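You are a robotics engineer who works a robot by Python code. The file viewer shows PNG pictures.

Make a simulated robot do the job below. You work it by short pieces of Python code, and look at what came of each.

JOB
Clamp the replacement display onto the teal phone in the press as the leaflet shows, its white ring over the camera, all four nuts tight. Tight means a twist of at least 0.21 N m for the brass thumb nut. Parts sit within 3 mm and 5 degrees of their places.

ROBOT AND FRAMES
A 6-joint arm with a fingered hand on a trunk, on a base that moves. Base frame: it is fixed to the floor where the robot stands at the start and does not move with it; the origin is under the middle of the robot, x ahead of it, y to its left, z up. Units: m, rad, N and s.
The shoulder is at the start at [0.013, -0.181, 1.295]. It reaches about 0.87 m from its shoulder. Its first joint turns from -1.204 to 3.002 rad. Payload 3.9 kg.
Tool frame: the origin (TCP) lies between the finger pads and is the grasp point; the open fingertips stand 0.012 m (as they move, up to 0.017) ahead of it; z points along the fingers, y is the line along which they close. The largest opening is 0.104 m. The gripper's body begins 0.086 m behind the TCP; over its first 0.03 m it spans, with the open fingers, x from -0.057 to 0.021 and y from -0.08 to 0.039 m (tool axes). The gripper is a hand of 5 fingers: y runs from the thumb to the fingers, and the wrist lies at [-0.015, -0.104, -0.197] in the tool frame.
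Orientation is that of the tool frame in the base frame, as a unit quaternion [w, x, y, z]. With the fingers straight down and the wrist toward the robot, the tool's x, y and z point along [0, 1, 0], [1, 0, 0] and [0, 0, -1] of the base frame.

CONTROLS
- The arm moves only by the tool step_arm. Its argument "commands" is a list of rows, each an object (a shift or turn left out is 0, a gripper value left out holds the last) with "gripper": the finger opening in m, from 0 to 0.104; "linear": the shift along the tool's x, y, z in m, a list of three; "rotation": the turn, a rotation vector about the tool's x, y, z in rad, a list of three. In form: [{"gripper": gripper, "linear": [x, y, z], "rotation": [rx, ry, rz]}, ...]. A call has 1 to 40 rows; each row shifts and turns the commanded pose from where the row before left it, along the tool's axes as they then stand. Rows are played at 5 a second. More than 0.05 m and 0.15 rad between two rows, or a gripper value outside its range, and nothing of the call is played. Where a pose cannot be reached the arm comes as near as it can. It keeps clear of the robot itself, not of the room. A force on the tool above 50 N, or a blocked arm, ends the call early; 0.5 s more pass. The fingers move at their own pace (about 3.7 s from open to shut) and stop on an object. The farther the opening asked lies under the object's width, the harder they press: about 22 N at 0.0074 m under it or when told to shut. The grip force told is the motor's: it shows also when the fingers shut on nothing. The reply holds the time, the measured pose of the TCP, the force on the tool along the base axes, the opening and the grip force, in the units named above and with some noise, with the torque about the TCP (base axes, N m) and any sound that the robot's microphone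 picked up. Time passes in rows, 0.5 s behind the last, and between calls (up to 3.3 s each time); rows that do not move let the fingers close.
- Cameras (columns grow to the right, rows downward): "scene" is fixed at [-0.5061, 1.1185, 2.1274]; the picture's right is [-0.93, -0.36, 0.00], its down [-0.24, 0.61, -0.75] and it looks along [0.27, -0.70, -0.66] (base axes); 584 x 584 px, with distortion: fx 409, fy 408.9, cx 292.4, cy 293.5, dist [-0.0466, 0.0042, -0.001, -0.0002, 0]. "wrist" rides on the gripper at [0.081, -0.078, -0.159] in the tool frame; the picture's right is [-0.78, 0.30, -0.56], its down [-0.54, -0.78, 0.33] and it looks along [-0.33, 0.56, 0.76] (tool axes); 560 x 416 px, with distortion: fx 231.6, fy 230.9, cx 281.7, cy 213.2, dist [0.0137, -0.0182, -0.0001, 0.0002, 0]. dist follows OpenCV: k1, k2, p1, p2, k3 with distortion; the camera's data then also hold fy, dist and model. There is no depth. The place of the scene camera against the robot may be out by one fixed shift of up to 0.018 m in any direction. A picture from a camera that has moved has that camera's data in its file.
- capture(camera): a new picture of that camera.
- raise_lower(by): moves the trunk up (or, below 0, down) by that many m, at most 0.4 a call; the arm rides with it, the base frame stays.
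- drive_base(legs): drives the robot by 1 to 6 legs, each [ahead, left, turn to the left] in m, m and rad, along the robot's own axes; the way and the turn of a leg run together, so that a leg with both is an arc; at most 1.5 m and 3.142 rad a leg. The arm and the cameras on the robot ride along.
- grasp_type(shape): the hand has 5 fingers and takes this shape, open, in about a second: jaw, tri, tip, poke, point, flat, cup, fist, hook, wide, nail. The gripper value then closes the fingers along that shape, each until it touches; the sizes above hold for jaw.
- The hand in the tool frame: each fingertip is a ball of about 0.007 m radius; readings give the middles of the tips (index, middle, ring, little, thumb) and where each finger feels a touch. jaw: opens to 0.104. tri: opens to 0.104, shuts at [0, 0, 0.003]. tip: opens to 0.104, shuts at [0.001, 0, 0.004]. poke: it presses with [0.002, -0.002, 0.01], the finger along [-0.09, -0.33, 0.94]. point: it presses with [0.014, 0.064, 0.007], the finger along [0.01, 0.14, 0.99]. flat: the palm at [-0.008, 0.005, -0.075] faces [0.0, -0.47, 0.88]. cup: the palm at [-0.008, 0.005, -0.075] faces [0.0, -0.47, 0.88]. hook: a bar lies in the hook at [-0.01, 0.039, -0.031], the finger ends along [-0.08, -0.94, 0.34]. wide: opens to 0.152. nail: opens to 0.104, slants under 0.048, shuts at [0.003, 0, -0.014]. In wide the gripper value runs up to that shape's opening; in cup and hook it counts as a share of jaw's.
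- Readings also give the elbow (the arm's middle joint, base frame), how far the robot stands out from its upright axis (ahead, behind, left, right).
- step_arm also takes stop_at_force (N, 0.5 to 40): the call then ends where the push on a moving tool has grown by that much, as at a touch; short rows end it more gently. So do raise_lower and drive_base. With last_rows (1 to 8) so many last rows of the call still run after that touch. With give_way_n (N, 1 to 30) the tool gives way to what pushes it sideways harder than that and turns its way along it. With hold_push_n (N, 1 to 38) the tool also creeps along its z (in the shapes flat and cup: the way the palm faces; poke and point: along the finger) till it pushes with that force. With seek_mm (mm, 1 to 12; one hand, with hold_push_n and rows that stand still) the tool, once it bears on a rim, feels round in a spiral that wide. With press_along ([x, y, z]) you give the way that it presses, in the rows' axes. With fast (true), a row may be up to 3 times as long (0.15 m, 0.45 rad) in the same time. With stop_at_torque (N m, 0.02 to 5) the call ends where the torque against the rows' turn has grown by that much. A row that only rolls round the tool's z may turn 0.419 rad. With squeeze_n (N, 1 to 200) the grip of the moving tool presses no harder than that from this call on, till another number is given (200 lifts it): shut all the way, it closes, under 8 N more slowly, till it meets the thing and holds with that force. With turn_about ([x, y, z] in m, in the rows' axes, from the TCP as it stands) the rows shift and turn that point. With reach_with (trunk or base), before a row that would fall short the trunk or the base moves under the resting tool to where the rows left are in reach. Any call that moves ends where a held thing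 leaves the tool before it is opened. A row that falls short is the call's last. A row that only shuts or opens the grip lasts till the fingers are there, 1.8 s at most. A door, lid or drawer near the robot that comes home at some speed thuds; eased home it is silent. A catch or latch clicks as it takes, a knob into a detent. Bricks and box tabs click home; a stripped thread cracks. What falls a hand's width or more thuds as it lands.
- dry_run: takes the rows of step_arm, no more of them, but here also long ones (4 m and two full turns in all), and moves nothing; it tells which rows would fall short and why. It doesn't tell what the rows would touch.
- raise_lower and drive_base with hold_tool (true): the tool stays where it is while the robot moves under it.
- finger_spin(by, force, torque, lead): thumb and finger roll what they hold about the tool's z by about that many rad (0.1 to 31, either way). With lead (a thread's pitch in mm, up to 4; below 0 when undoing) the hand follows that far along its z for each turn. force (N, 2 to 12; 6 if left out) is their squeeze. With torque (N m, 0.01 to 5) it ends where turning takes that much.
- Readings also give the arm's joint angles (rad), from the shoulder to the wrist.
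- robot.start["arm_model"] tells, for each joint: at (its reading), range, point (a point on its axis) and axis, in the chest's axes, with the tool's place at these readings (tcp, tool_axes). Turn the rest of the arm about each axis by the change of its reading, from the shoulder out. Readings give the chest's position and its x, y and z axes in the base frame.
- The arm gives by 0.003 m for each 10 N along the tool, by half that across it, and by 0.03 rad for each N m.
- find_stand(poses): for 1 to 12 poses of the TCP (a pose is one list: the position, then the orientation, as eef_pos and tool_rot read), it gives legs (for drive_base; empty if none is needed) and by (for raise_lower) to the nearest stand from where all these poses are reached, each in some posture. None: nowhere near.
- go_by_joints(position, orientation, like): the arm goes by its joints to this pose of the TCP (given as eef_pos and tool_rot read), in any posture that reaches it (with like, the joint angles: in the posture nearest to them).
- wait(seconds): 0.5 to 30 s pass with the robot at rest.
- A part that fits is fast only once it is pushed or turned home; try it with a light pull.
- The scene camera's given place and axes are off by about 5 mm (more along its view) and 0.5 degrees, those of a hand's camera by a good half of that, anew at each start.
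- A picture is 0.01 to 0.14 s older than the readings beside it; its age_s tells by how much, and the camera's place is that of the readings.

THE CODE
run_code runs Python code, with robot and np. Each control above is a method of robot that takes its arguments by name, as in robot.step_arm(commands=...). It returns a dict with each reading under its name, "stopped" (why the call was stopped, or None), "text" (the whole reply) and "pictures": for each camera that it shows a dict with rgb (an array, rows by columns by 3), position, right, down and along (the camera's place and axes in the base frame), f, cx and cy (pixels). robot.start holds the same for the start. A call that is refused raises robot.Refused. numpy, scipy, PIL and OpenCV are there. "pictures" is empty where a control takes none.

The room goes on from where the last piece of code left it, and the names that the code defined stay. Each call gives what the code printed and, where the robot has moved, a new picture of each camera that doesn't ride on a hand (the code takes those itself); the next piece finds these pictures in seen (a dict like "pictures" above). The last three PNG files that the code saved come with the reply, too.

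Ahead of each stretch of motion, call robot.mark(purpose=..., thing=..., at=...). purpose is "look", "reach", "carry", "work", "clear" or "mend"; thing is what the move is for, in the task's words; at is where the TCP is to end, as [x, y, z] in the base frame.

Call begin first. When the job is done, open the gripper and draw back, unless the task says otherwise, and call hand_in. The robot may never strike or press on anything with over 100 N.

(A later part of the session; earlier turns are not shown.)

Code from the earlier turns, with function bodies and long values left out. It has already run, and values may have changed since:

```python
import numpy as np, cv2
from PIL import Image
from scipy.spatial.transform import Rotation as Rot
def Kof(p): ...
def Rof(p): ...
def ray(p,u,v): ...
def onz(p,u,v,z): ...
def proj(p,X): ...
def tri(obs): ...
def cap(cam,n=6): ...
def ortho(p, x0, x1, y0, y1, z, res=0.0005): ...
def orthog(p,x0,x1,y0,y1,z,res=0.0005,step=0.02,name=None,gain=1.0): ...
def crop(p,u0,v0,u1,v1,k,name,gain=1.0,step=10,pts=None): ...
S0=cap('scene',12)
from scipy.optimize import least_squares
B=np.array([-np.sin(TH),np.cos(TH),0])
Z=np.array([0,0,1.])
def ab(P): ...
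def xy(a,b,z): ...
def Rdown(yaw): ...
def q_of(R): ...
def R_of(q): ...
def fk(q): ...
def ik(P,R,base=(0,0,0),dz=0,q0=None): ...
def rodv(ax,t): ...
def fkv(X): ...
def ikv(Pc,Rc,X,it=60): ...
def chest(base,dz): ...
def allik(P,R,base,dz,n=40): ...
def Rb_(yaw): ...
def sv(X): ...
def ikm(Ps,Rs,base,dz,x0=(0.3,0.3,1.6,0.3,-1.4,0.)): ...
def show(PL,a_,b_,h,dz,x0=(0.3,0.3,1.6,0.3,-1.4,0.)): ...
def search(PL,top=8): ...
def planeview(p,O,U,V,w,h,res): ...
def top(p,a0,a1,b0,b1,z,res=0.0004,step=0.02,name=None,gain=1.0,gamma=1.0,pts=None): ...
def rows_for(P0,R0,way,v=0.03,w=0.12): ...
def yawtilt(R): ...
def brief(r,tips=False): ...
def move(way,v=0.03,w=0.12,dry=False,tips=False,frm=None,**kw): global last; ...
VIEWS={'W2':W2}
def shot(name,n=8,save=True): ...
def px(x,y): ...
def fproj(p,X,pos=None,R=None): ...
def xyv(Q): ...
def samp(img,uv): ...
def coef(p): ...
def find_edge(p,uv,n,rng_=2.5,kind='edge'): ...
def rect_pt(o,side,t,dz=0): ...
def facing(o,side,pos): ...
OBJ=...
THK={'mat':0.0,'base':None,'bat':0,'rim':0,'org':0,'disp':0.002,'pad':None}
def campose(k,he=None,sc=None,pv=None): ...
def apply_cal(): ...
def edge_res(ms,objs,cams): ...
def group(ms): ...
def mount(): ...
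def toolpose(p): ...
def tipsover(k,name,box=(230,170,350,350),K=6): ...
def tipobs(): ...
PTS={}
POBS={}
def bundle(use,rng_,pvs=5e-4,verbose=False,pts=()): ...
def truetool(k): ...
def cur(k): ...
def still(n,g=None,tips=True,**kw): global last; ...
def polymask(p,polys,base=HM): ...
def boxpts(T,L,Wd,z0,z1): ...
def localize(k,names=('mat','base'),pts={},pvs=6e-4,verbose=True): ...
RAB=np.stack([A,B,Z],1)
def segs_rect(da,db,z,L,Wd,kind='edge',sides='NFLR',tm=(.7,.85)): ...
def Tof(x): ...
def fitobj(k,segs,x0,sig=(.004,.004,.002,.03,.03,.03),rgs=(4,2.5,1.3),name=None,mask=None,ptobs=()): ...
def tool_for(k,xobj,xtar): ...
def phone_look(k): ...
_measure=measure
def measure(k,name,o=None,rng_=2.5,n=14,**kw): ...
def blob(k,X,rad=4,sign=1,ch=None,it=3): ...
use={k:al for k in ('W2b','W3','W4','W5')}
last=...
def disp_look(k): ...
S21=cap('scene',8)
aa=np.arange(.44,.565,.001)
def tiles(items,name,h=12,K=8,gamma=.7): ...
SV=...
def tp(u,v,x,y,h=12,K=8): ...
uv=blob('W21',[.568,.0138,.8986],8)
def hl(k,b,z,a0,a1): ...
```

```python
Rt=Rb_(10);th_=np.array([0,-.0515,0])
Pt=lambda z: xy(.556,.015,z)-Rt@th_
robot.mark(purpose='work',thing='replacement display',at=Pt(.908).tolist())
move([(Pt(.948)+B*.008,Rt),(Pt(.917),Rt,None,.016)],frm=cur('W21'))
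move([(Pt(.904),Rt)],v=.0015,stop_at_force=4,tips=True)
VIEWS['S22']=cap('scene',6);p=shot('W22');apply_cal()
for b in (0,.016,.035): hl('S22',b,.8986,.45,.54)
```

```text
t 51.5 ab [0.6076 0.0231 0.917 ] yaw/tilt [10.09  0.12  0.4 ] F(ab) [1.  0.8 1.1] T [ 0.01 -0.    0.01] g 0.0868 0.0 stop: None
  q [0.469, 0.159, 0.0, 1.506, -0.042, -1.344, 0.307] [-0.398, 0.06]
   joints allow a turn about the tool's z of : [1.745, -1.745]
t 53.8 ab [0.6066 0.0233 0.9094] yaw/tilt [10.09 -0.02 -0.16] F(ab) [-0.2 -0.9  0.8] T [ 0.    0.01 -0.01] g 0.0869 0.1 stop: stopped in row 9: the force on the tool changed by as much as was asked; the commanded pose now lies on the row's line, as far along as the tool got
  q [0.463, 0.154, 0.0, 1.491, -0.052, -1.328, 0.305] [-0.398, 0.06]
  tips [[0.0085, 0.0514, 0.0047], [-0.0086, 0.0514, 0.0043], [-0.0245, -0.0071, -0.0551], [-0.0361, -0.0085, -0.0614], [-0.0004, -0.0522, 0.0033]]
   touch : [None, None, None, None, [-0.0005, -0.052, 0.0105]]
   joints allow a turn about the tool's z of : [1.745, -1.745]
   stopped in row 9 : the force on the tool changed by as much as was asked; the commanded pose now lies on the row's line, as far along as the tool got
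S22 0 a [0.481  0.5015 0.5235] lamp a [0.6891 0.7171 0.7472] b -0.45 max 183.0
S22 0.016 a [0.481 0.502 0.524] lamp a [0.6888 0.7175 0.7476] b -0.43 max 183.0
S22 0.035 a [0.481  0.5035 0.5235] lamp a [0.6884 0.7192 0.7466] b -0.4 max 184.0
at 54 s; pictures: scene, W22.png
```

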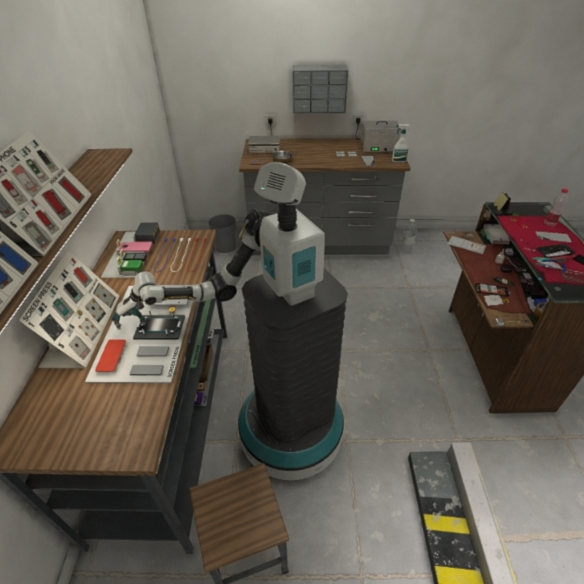

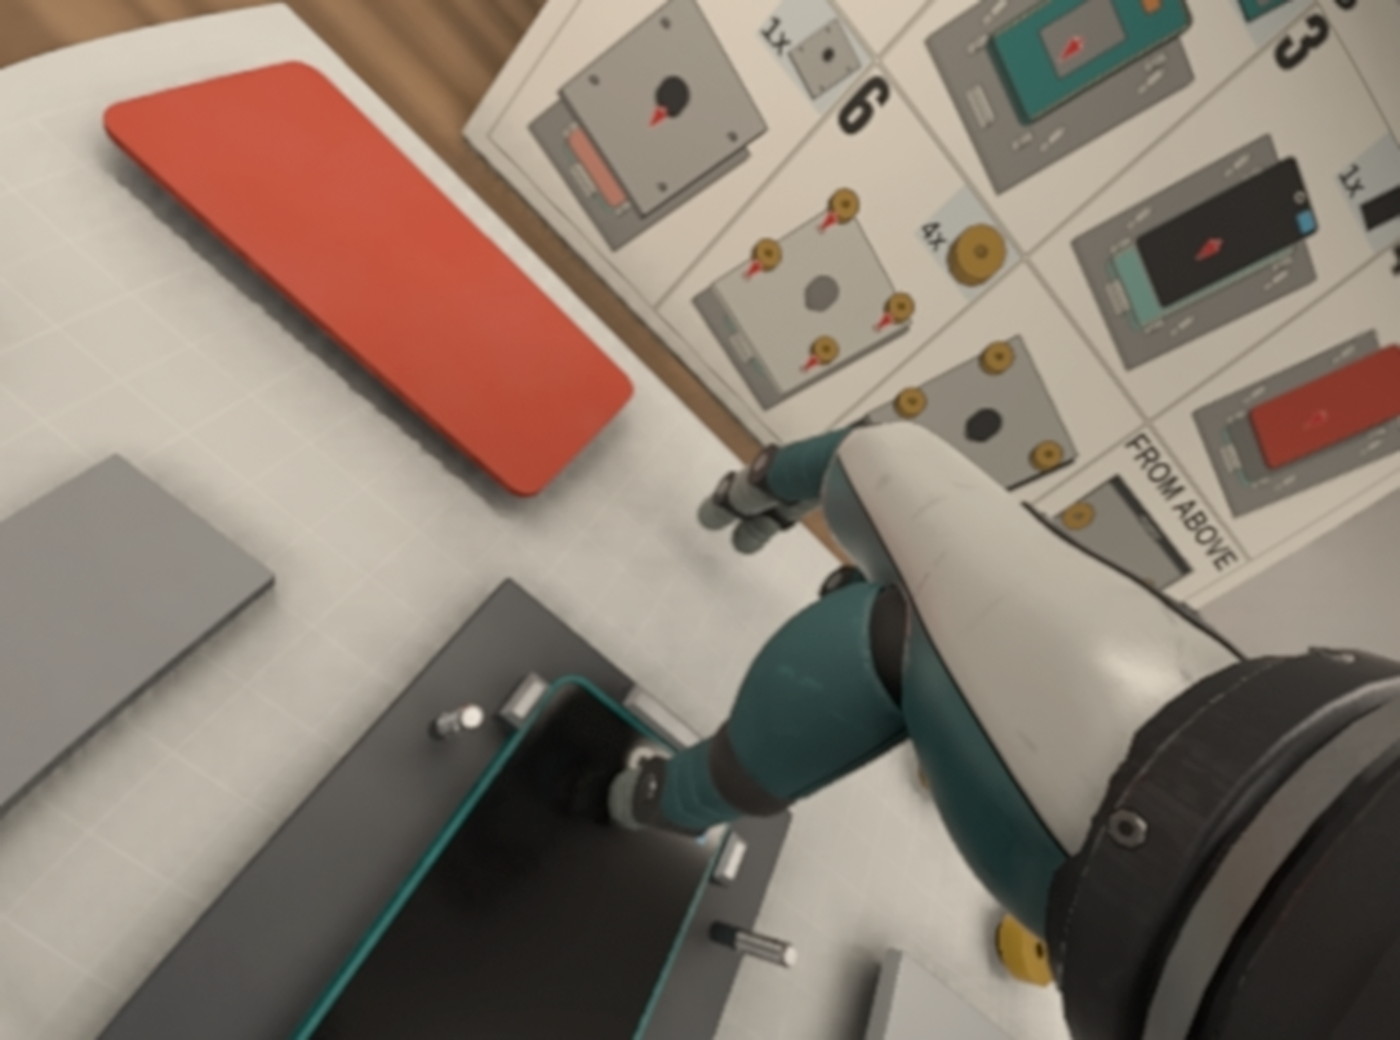

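```python
P,R=localize('W22',('mat','base','ris'))
top(VIEWS['W22'],.46,.60,-.06,.09,.8986,res=0.00015,name='c.png',gamma=0.6,step=0.01)
robot.mark(purpose='reach',thing='red pad',at=xy(.6535,.174,.894).tolist())
Rpad=Rot.from_rotvec(-B*np.radians(1.0)).as_matrix()@Rb_(-.7)
move([(P+Z*.008,R,None,.008),(xy(.612,.035,.945),Rb_(9),None,.016),(xy(.649,.16,.942),Rpad),(xy(.653,.174,.916),Rpad,.085,.015)],frm=(P,R),tips=True)
p=shot('W23');VIEWS['S23']=cap('scene',6);apply_cal();hl('S23',.016,.8986,.45,.54)
localize('W23',('mat','base','ris'))
top(p,.60,.71,.08,.27,.8925,res=0.00015,name='b.png',gamma=0.8,step=0.01)
```

```text
W22 pv [ 0.      0.0004 -0.0003  0.002  -0.0014  0.0004] mat-F:-0.02(14) mat-L:-0.08(7) base-F:0.01(18) base-R:-0.00(10) ris-F:0.00(30) ris-L:0.05(3) 
  tool [0.6062 0.0236 0.909 ] [10.21 -0.01  0.01]
t 56.3 ab [0.655  0.1741 0.9142] yaw/tilt [-0.88  1.21 -0.16] F(ab) [ 0.6 -0.2  0.1] T [ 0.04 -0.01  0.  ] g 0.0861 0.0 stop: None
  q [0.867, -0.117, 0.0, 0.759, -0.492, -1.084, 0.705] [-0.398, 0.06]
  tips [[0.01, 0.0492, 0.0042], [-0.0092, 0.0498, 0.0036], [-0.0245, -0.0071, -0.0551], [-0.0375, -0.0068, -0.062], [-0.0006, -0.051, 0.0029]]
   joints allow a turn about the tool's z of : [0.349, -1.222]
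S23 0.016 a [0.479 0.499 0.518] lamp a [0.686  0.7134 0.7394] b -0.43 max 185.0
W23 pv [-0.0002 -0.0003 -0.0004 -0.0001 -0.      0.0003] mat-F:0.04(9) mat-L:-0.01(16) base-F:0.00(30) 
  tool [0.6546 0.1756 0.9144] [-0.94  1.08 -0.01]
at 56 s; pictures: scene, c.png, W23.png, b.png
```

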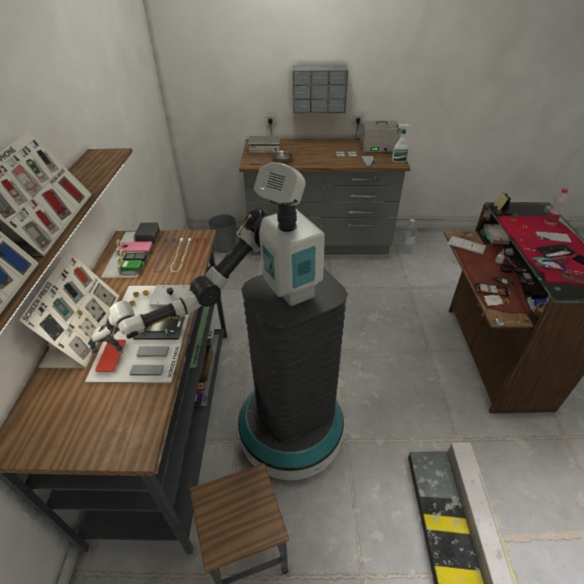

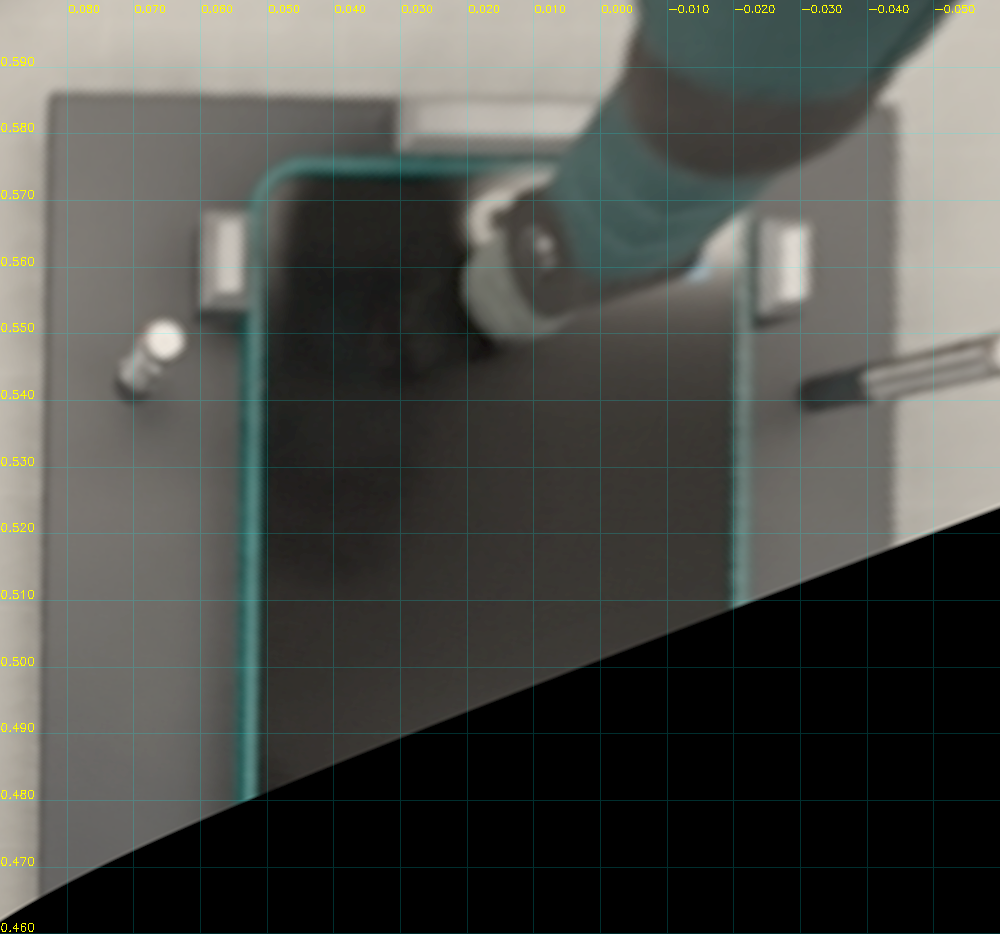

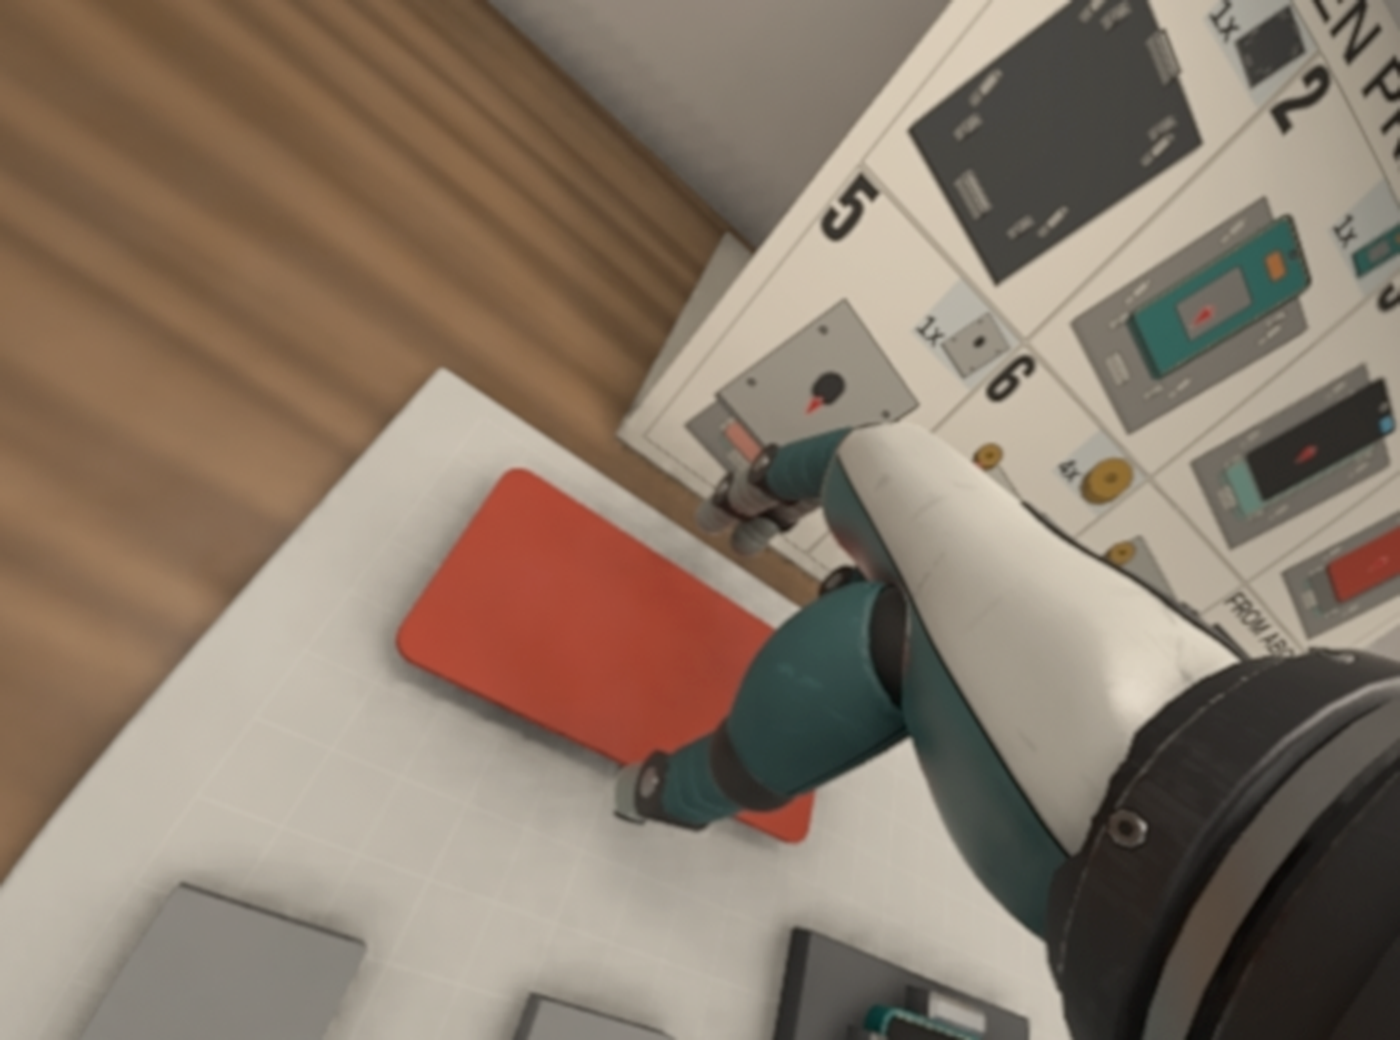

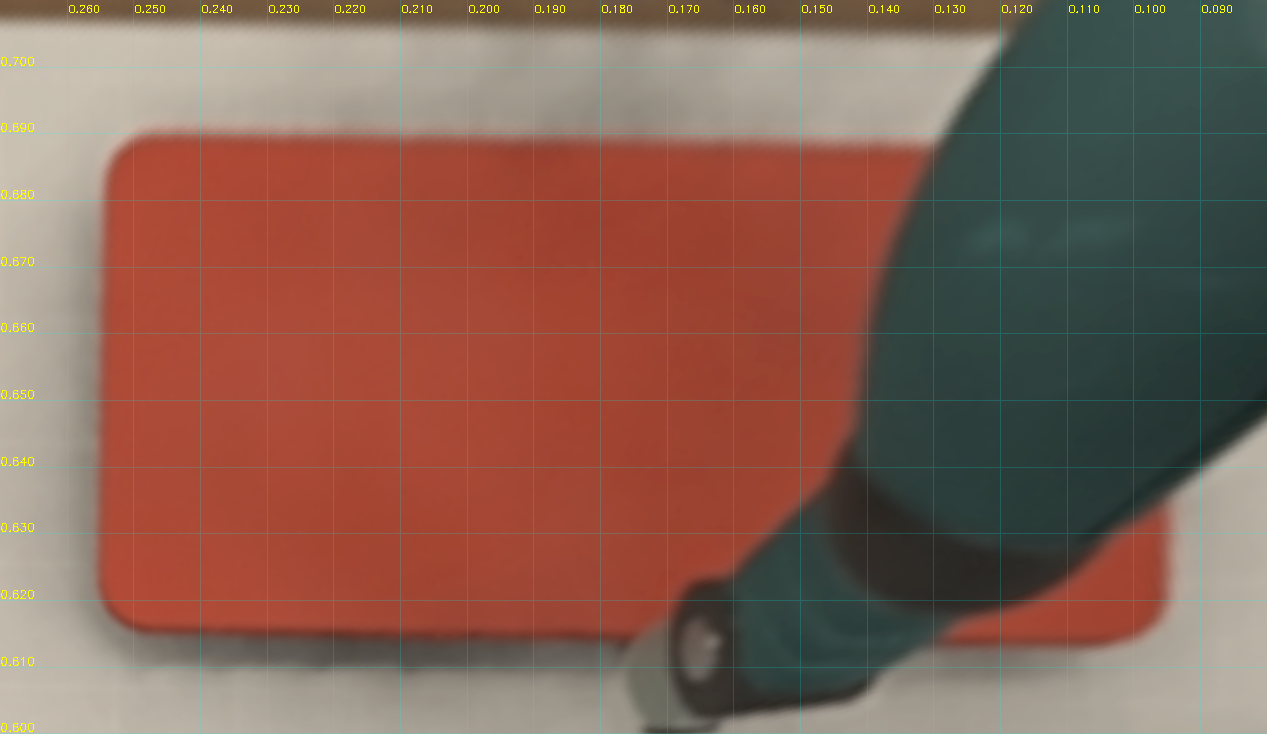

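```python
for tk in (.002,.003,.004,.005):
    o=np.array([.652,.1743,.8875+tk,-.014,.0735,.161])
    for rg in (2,1.2):
        G=group([m for k in ('W2b','W4','W5','W21','W22','W23') for m in _measure(k,'pad',o,rg,n=24,thk=tk)]);cams={k:(VIEWS[k]['position'],Rof(VIEWS[k])) for k in VIEWS}
        r=least_squares(lambda x:np.concatenate(edge_res(G,{'pad':x},cams)),o,x_scale=1e-3,loss='cauchy',f_scale=.3);o=r.x
    print(tk,round(r.cost,2),o,' '.join('%s-%s:%.2f'%(g[0],g[2],np.median(r_)) for g,r_ in zip(G,edge_res(G,{'pad':o},cams))))
crop(VIEWS['W13'],330,290,400,400,8,'a.png',gain=1.3)
```

```text
0.002 5.38 [ 0.6525  0.1739  0.8922 -0.0129  0.0734  0.1621] W2b-N:-0.15 W2b-F:0.14 W2b-L:-0.03 W2b-R:-0.13 W4-N:-0.31 W4-F:0.14 W4-R:0.04 W5-N:-0.56 W5-F:0.52 W5-R:-0.10 W21-N:0.11 W21-F:0.10 W21-L:-0.14 W22-N:-0.06 W22-F:-0.14 W22-L:0.03 W22-R:0.12 W23-N:0.34 W23-F:-0.09 W23-L:0.11 W23-R:1.01
0.003 5.72 [ 0.6528  0.1739  0.8922 -0.0135  0.0729  0.162 ] W2b-N:-0.22 W2b-F:0.15 W2b-L:-0.05 W2b-R:-0.01 W4-N:-0.60 W4-F:0.12 W4-R:0.03 W5-N:-0.82 W5-R:-0.10 W21-N:0.19 W21-F:0.10 W21-L:-0.12 W22-N:-0.08 W22-F:-0.13 W22-L:0.04 W22-R:0.04 W23-N:0.78 W23-F:-0.07 W23-L:0.12 W23-R:0.89
0.004 6.47 [ 0.6531  0.174   0.8922 -0.0139  0.0723  0.1619] W2b-N:-0.28 W2b-F:0.15 W2b-L:-0.06 W2b-R:0.15 W4-N:-0.82 W4-F:0.12 W4-R:0.02 W5-R:-0.07 W21-N:0.29 W21-F:0.10 W21-L:-0.11 W22-N:-0.08 W22-F:-0.13 W22-L:0.03 W22-R:-0.05 W23-N:1.24 W23-F:-0.10 W23-L:0.14 W23-R:0.81
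0.005 6.13 [ 0.6534  0.174   0.8922 -0.0145  0.0717  0.1618] W2b-N:-0.32 W2b-F:0.14 W2b-L:-0.05 W2b-R:0.28 W4-F:0.11 W4-R:-0.00 W5-R:-0.04 W21-N:0.43 W21-F:0.09 W21-L:-0.13 W22-N:-0.06 W22-F:-0.13 W22-L:0.00 W22-R:-0.14 W23-N:1.56 W23-F:-0.07 W23-L:0.10 W23-R:0.69
at 56 s; pictures: a.png
```

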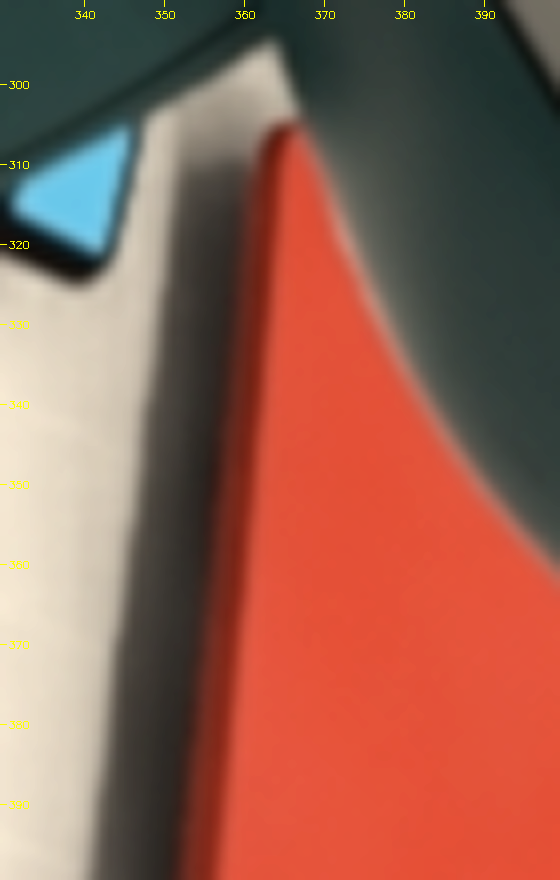

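```python
OBJ['pad']=np.array([.6522,.174,.8921,-.013,.074,.1615]);THK['pad']=0.0005
Pg=xy(.6520,.174,.8940)
move([(Pg+Z*.012,Rpad),(Pg,Rpad)],v=.007,frm=cur('W23'),stop_at_force=5)
p=shot('W24',save=False);P,R=localize('W24',('mat','base'))
e=Pg-P;print(ab(e));Pq=Pg if np.abs(e).max()>.0008 else P
move([(Pq,R,.080),(Pq,R,.080),(Pq,R,.0765),(Pq,R,.0765),(Pq,R,.073),(Pq,R,.073),(Pq,R,.069),(Pq,R,.069)],frm=(P,R),squeeze_n=5,tips=True)
PD=segs_rect(0,0,0,.1612,.074,sides='NL')+segs_rect(0,0,-.0005,.1612,.074,sides='R')+[(np.array([.0806,-.03,0]),np.array([.0806,-.005,0]),'edge')]
p=shot('W25',save=False);P,R=localize('W25',('mat','base'))
xp=fitobj('W25',PD,[.6522,.174,.892,0,0,-np.pi/2-.013],name='a.png')
```

```text
t 57.7 ab [0.6523 0.1732 0.8962] yaw/tilt [-0.88  1.3  -0.09] F(ab) [-0.5  0.3 -0.5] T [-0.   -0.01 -0.05] g 0.084 0.0 stop: None
  q [0.853, -0.113, 0.0, 0.716, -0.504, -1.031, 0.733] [-0.398, 0.06]
   joints allow a turn about the tool's z of : [0.349, -1.222]
W24 pv [-0.0004 -0.0005 -0.0005 -0.0003 -0.0002  0.0006] mat-F:-0.00(7) mat-L:0.00(15) base-F:0.00(28) 
  tool [0.6526 0.174  0.8948] [-0.9   1.18 -0.06]
[-0.0006 -0.     -0.0008]
t 59.9 ab [0.6525 0.1725 0.8942] yaw/tilt [-0.88  1.14 -0.06] F(ab) [ 0.2 -0.1  0.2] T [0.01 0.03 0.01] g 0.0699 3.7 stop: None
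  q [0.848, -0.113, 0.0, 0.726, -0.503, -1.037, 0.73] [-0.398, 0.06]
  tips [[0.0089, 0.0434, 0.0042], [-0.0093, 0.0432, 0.0034], [-0.0254, -0.0069, -0.0626], [-0.0356, -0.0067, -0.0678], [-0.0009, -0.0428, 0.0026]]
   mean force : [-0.23, 0.05, -0.01]
   touch : [[0.0094, 0.0368, 0.0026], [-0.0091, 0.038, 0.0047], None, None, [-0.0004, -0.0368, 0.0029]]
   joints allow a turn about the tool's z of : [0.349, -1.222]
W25 pv [ 0.0003 -0.0002  0.0002  0.      0.0003  0.    ] mat-F:-0.00(7) mat-L:-0.00(15) base-F:0.00(28) 
  tool [0.6518 0.1734 0.8949] [-0.91  1.13 -0.07]
obj [0.6529 0.1745 0.8927] deg [  0.29  -0.27 -91.01] sd [0.0002 0.0001 0.0003 0.0022 0.0094 0.0029] [(-0.01, 24), (-0.01, 16), (-0.02, 15), (-0.01, 15)]
at 60 s; pictures: scene, a.png
```

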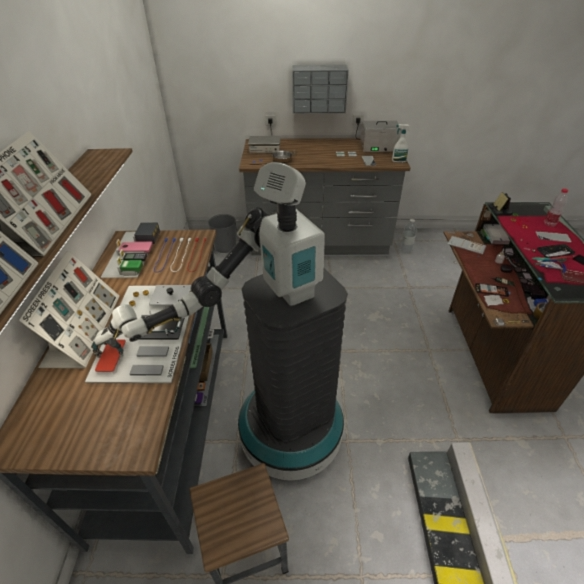

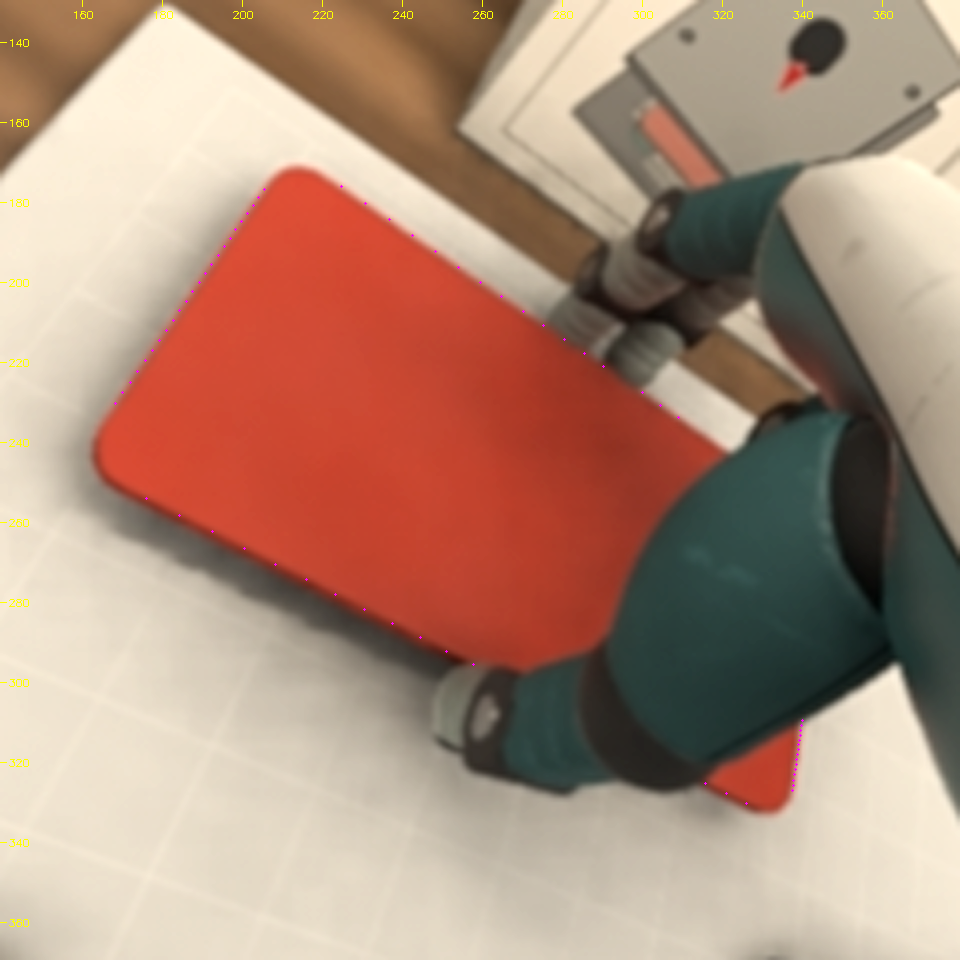

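```python
PC=np.array([.4949,.0163]);YB=-.0138
robot.mark(purpose='carry',thing='red pad',at=xy(PC[0],PC[1],.907).tolist())
P,R=cur('W25')
move([(P+Z*.010,R)],v=.005,frm=(P,R),tips=True)
t=last.get('touch');ok=t and all(t[i] is not None and abs(t[i][2]-.0035)<.0022 for i in (0,1,4))
print(ok)
if ok:
    Rr=lambda d: Rot.from_rotvec(Z*np.radians(d)).as_matrix()@R
    move([(xy(.648,.172,.935),Rr(1),None,.015),(xy(.63,.16,.956),Rr(10),None,.02),(xy(.503,.027,.955),Rr(87),None,.025),(xy(.497,.0165,.938),Rr(90.2),None,.012)],frm=(P+Z*.01,R),w=.115,tips=True)
    def pad_look(k):
        p=shot(k,save=False);apply_cal();P,R=truetool(k);polymask(p,[boxpts((P,RAB),.175,.088,-.009,0),boxpts((xy(*PC,.896),RAB),.175,.09,-.008,.004)])
        P,R=localize(k,('mat','base','ris'))
        return fitobj(k,PD,np.r_[ab(P)+[-0.001,.001,-.0022],0,0,-.013],sig=(.004,.004,.001,.01,.03,.03),name='a.png')
    xp=pad_look('W26')
```

```text
t 60.8 ab [0.6513 0.1732 0.9045] yaw/tilt [-0.88  1.14 -0.06] F(ab) [-0.2  0.7 -0.5] T [0.01 0.01 0.01] g 0.0726 5.6 stop: None
  q [0.85, -0.115, 0.0, 0.757, -0.496, -1.065, 0.714] [-0.398, 0.06]
  tips [[0.0081, 0.0439, 0.0048], [-0.0093, 0.0432, 0.0034], [-0.0252, -0.0052, -0.063], [-0.0372, -0.0056, -0.0683], [0.0007, -0.0426, 0.0037]]
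   touch : [[0.0081, 0.0381, 0.0045], [-0.0088, 0.0378, 0.0045], None, None, [0.001, -0.0372, 0.003]]
   joints allow a turn about the tool's z of : [0.524, -1.222]
True
t 65.1 ab [0.4952 0.0137 0.9379] yaw/tilt [89.59 -0.14  1.08] F(ab) [-0.3 -1.  -0.4] T [-0.03 -0.01  0.02] g 0.0715 5.4 stop: None
  q [0.346, 0.508, 0.0, 1.792, 1.075, -1.651, -0.768] [-0.398, 0.06]
  tips [[0.0087, 0.0431, 0.0044], [-0.0093, 0.0432, 0.0034], [-0.0253, -0.0051, -0.0645], [-0.0355, -0.0059, -0.0686], [0.0005, -0.0435, 0.003]]
   touch : [[0.009, 0.0386, 0.004], [-0.0091, 0.0377, 0.0043], None, None, [0.0, -0.037, 0.0027]]
   joints allow a turn about the tool's z of : [2.793, -0.524]
W26 pv [-0.0006 -0.0004 -0.0007 -0.0012  0.0002 -0.0003] mat-N:0.04(22) mat-F:0.06(3) mat-L:0.00(22) base-N:-0.04(30) base-F:-0.07(2) ris-L:0.00(25) 
  tool [0.4956 0.014  0.9382] [89.6  -0.22  0.9 ]
obj [0.4947 0.0138 0.9368] deg [0.8  1.65 0.34] sd [0.0001 0.0001 0.0003 0.0057 0.005  0.0021] [(0.03, 24), (-0.03, 15), (0.02, 14), (0.0, 14)]
at 65 s; pictures: scene, a.png
```

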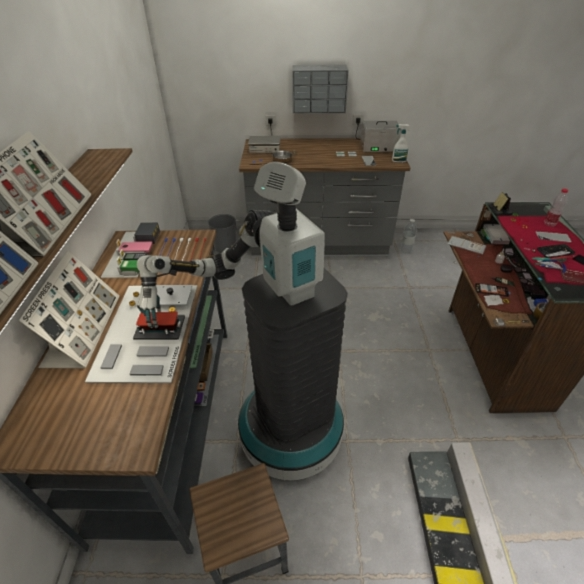

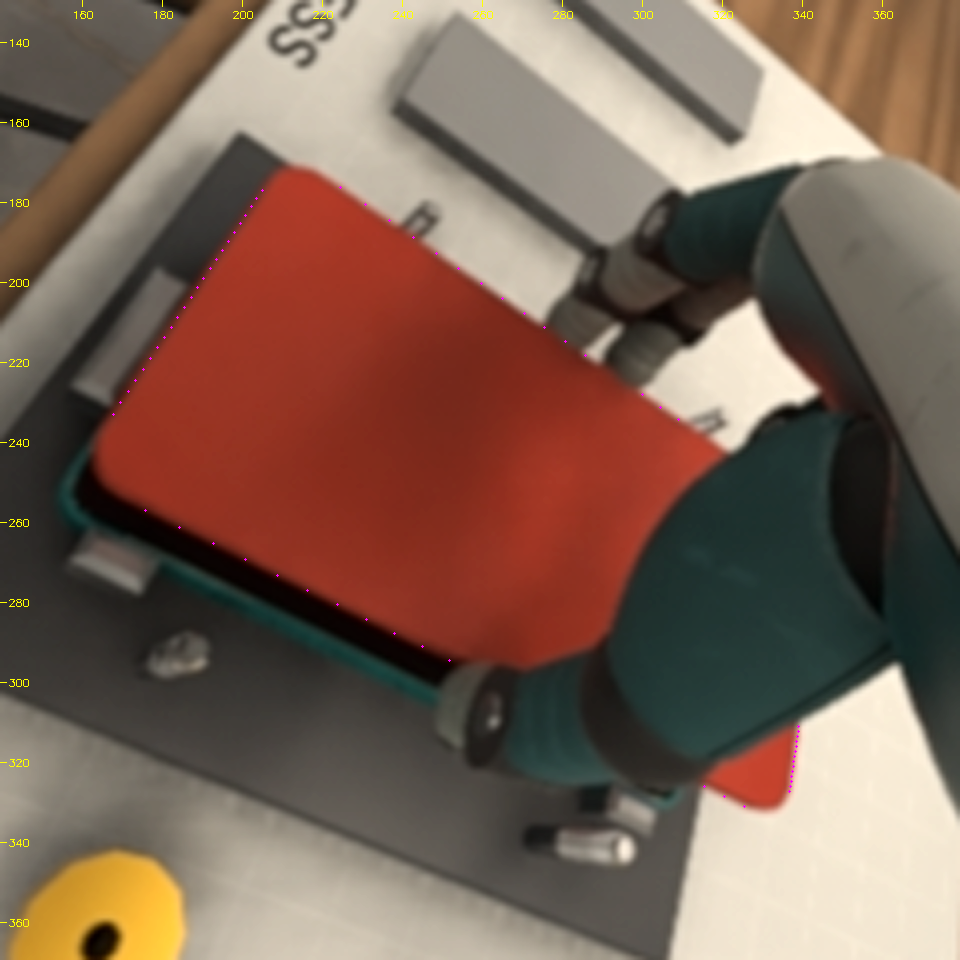

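```python
PD=segs_rect(0,0,0,.1612,.074,sides='NL')+segs_rect(0,0,-.0037,.1612,.074,sides='R')+[(np.array([.0806,-.03,0]),np.array([.0806,-.005,0]),'edge')]
xp=fitobj('W26',PD,xp,sig=(.004,.004,.001,.01,.03,.03))
move([tool_for('W26',xp,[PC[0],PC[1],.9115,0,0,YB])],v=0.01,frm=cur('W26'))
xp=pad_look('W27')
```

```text
obj [0.4947 0.0147 0.9361] deg [0.33 1.21 0.18] sd [0.0001 0.0001 0.0003 0.0055 0.0049 0.0021] [(0.02, 24), (0.01, 17), (0.01, 14), (-0.01, 14)]
t 66.0 ab [0.4963 0.0156 0.9116] yaw/tilt [88.43  1.15  1.05] F(ab) [ 0.8 -0.4 -0.8] T [ 0.    0.06 -0.01] g 0.0711 4.9 stop: None
  q [0.307, 0.476, 0.0, 1.768, 1.019, -1.59, -0.81] [-0.398, 0.06]
   touch : [[0.008, 0.0375, 0.0037], [-0.0087, 0.0374, 0.0046], None, None, [0.0001, -0.0373, 0.0028]]
   joints allow a turn about the tool's z of : [2.967, -0.698]
W27 pv [-0.0003 -0.0001 -0.0008 -0.0006  0.0003 -0.0006] mat-N:0.00(22) mat-F:0.09(3) mat-L:-0.00(30) base-N:0.00(30) base-F:-0.03(2) base-L:0.00(17) ris-L:-0.00(30) 
  tool [0.4964 0.0154 0.9124] [88.42  1.13  0.91]
obj [0.4953 0.0164 0.9106] deg [ 0.58  0.31 -1.54] sd [0.0001 0.0002 0.0003 0.0061 0.0055 0.0031] [(0.02, 24), (-0.07, 17), (-0.04, 13), (-0.04, 13)]
at 66 s; pictures: scene, a.png
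```

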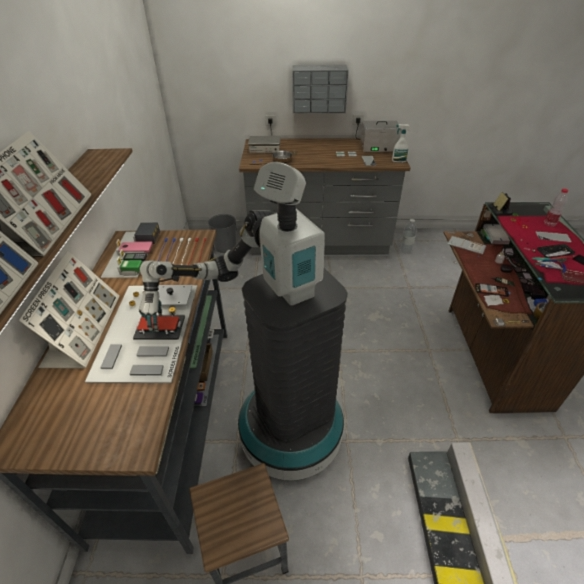

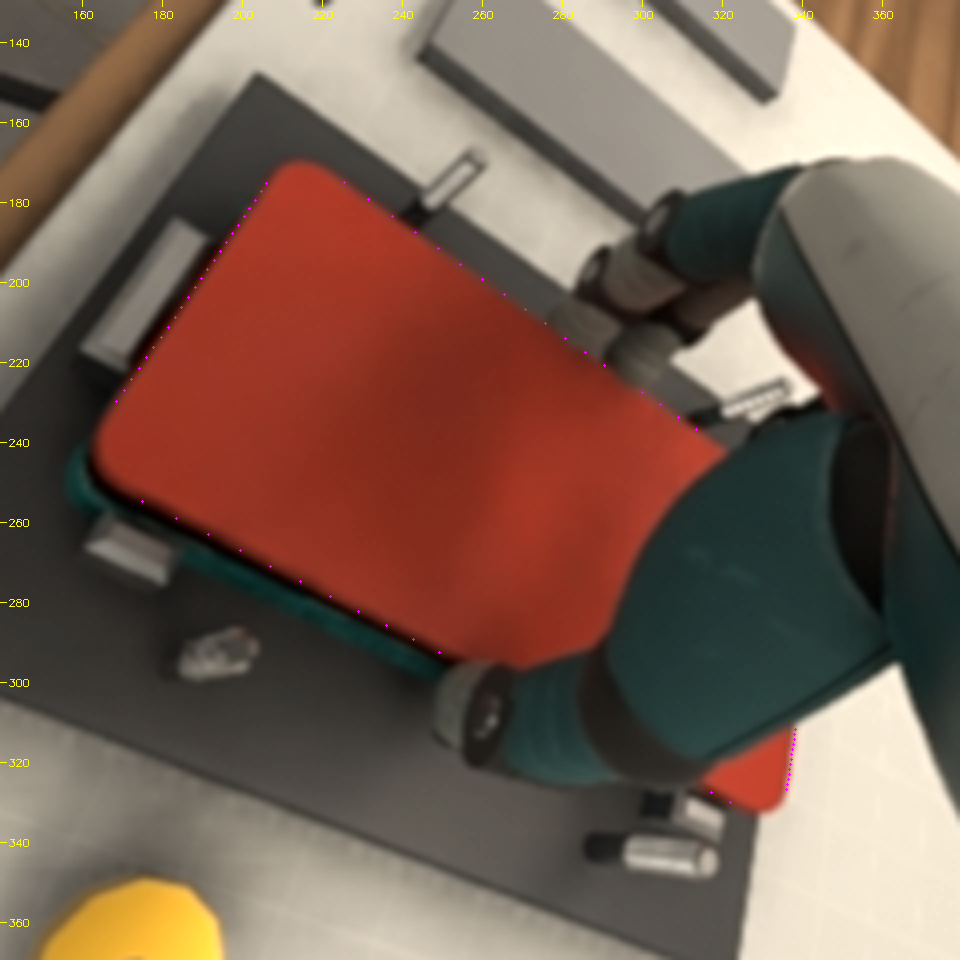

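```python
move([tool_for('W27',xp,[PC[0]-.0002,PC[1],.909,0.008,0.003,YB-.005]),tool_for('W27',xp,[PC[0]-.0002,PC[1],.901,0.008,0.003,YB-.005])],v=0.0015,frm=cur('W27'),stop_at_force=3.5,tips=True)
xp=pad_look('W28')
top(VIEWS['W28'],.395,.60,-.06,.09,.9025,res=0.0002,name='b.png',gamma=0.6,step=0.01)
```

```text
t 68.1 ab [0.4983 0.015  0.906 ] yaw/tilt [88.9   1.17  0.58] F(ab) [ 0.1 -0.2 -0.7] T [ 0.   -0.02  0.  ] g 0.0707 4.9 stop: stopped in row 8: the force on the tool changed by as much as was asked; the commanded pose now lies on the row's line, as far along as the tool got
  q [0.309, 0.466, 0.0, 1.754, 1.007, -1.595, -0.831] [-0.398, 0.06]
  tips [[0.0072, 0.0436, 0.0042], [-0.0093, 0.0432, 0.0034], [-0.0253, -0.0051, -0.0645], [-0.0355, -0.0059, -0.0686], [0.0005, -0.0435, 0.003]]
   touch : [[0.0077, 0.0377, 0.0041], [-0.0084, 0.0382, 0.0042], None, None, [-0.0001, -0.037, 0.003]]
   joints allow a turn about the tool's z of : [2.967, -0.698]
   stopped in row 8 : the force on the tool changed by as much as was asked; the commanded pose now lies on the row's line, as far along as the tool got
W28 pv [-0.0002  0.0002 -0.0009 -0.0017  0.0008 -0.0006] mat-N:0.00(21) mat-F:0.04(3) mat-L:0.00(30) base-N:-0.01(30) base-F:-0.04(2) base-L:-0.01(16) ris-L:-0.00(30) 
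  tool [0.4963 0.0153 0.9073] [88.95  1.1   0.48]
obj [0.495  0.017  0.9049] deg [-0.05  0.23 -1.15] sd [0.0001 0.0001 0.0003 0.0056 0.0055 0.0023] [(0.0, 24), (-0.01, 17), (-0.02, 14), (0.0, 13)]
at 68 s; pictures: scene, a.png, b.png
```

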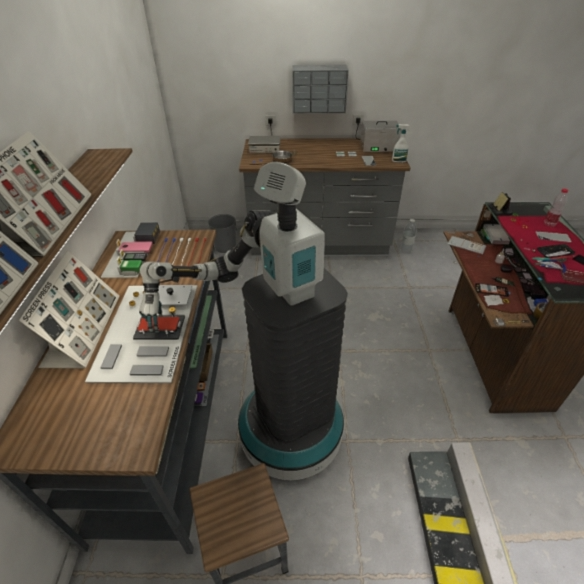

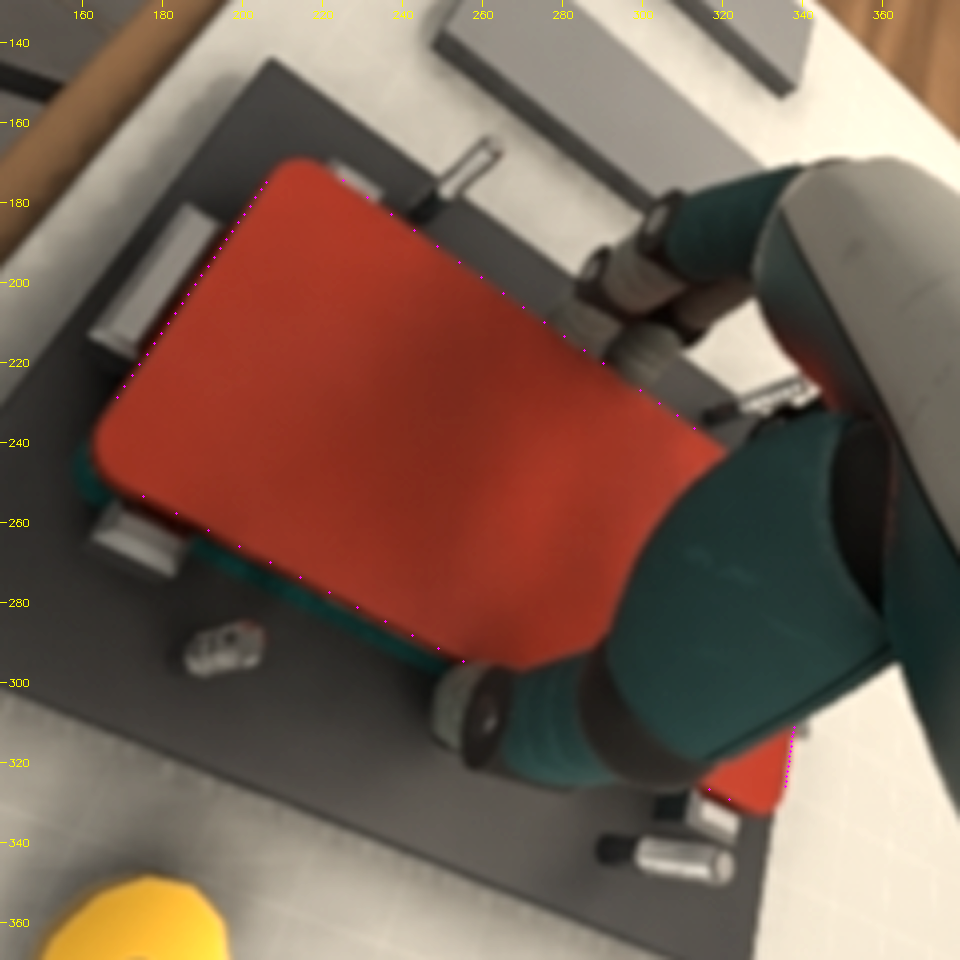

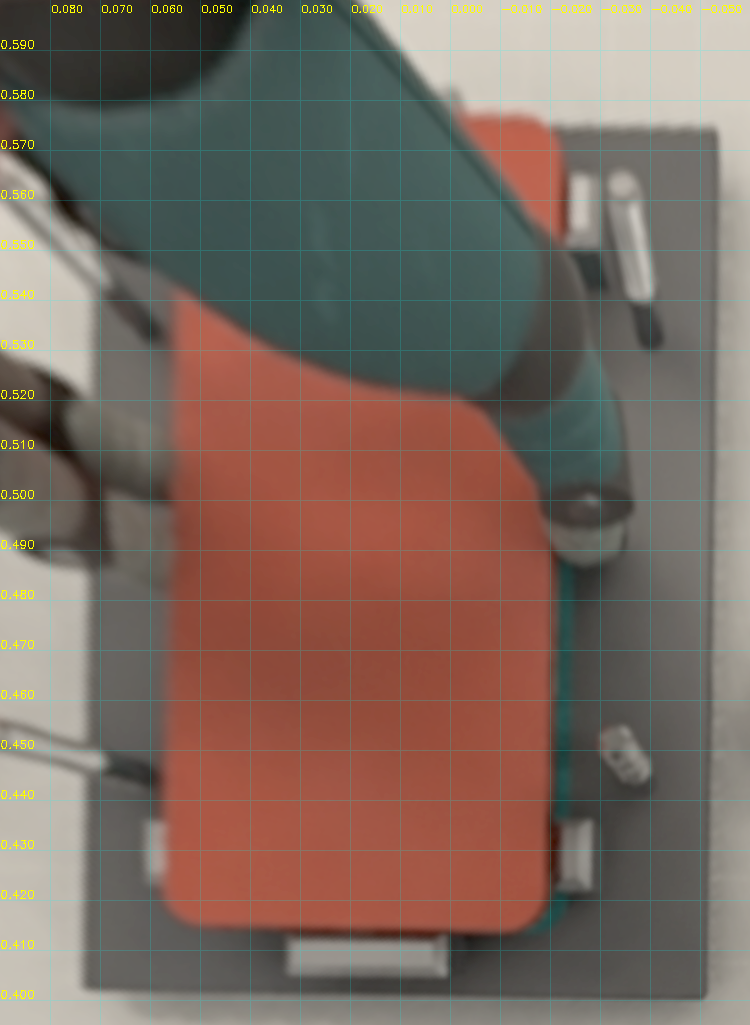

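```python
P2,R2=tool_for('W28',xp,[PC[0],PC[1]+.0001,.9035,xp[3],xp[4],YB])
move([(P2,R2),(P2,R2)],frm=cur('W28'),tips=True)
xp=pad_look('W29')
if abs(xp[0]-PC[0])<.0009 and abs(xp[1]-PC[1])<.0009 and abs(xp[5]-YB)<.012:
    P2,R2=cur('W29')
    robot.mark(purpose='clear',thing='red pad',at=xy(.497,.017,.95).tolist())
    move([(P2,R2,.0735),(P2,R2,.077),(P2,R2,.081),(P2,R2,.085),(P2+Z*.006,R2,None,.006),(xy(.497,.017,.955),Rb_(89),None,.015)],frm=(P2,R2))
    p=shot('W30',save=False);apply_cal();polymask(p,[boxpts((xy(*PC,.90),RAB),.175,.09,-.012,.006)])
    localize('W30',('mat','base','ris'))
    xp=fitobj('W30',PD,[.495,.0163,.903,0,0,-.012],sig=(.004,.004,.002,.02,.02,.03),name='a.png',rgs=(2,1.5,1.2))
```

```text
t 69.7 ab [0.4969 0.0151 0.906 ] yaw/tilt [89.48  0.92  0.52] F(ab) [-2.7 -1.2  1.4] T [-0.01  0.01  0.01] g 0.0706 4.9 stop: None
  q [0.316, 0.463, 0.0, 1.742, 1.007, -1.599, -0.845] [-0.398, 0.06]
  tips [[0.0072, 0.0436, 0.0042], [-0.0093, 0.0432, 0.0034], [-0.0253, -0.0051, -0.0645], [-0.0355, -0.0059, -0.0686], [0.0008, -0.0429, 0.0025]]
   touch : [[0.0076, 0.0383, 0.0045], [-0.0095, 0.0383, 0.0041], None, None, [0.001, -0.0366, 0.0031]]
   joints allow a turn about the tool's z of : [2.967, -0.698]
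W29 pv [-0.0012  0.0002 -0.0011 -0.0018 -0.0003 -0.0007] mat-N:0.01(21) mat-F:0.02(3) mat-L:0.02(30) base-N:-0.02(30) base-L:0.02(16) ris-L:0.01(30) 
  tool [0.497  0.0154 0.9062] [89.47  1.04  0.48]
obj [0.4951 0.0168 0.9041] deg [ 0.05 -0.22 -1.04] sd [0.0001 0.0002 0.0003 0.0058 0.0055 0.003 ] [(0.07, 24), (-0.03, 17), (-0.01, 11), (-0.03, 14)]
t 72.3 ab [0.4972 0.0156 0.9543] yaw/tilt [89.23  0.36  0.05] F(ab) [ 0.1 -0.   0.3] T [-0.01  0.02 -0.03] g 0.0841 0.1 stop: None
  q [0.375, 0.503, 0.0, 1.817, 1.058, -1.691, -0.735] [-0.398, 0.06]
   joints allow a turn about the tool's z of : [2.793, -0.524]
W30 pv [-0.0008 -0.     -0.0006 -0.001  -0.0003 -0.0013] mat-N:0.00(22) mat-F:0.10(4) mat-L:-0.00(22) base-N:0.00(30) base-F:-0.12(2) base-L:0.00(27) ris-L:0.00(26) 
  tool [0.498  0.0161 0.9547] [89.17  0.37 -0.03]
obj [0.4951 0.0165 0.9045] deg [ 0.58 -0.13 -1.01] sd [0.0001 0.0003 0.0011 0.0168 0.0098 0.0037] [(0.03, 24), (0.0, 20), (0.01, 15), None]
at 72 s; pictures: scene, a.png
```

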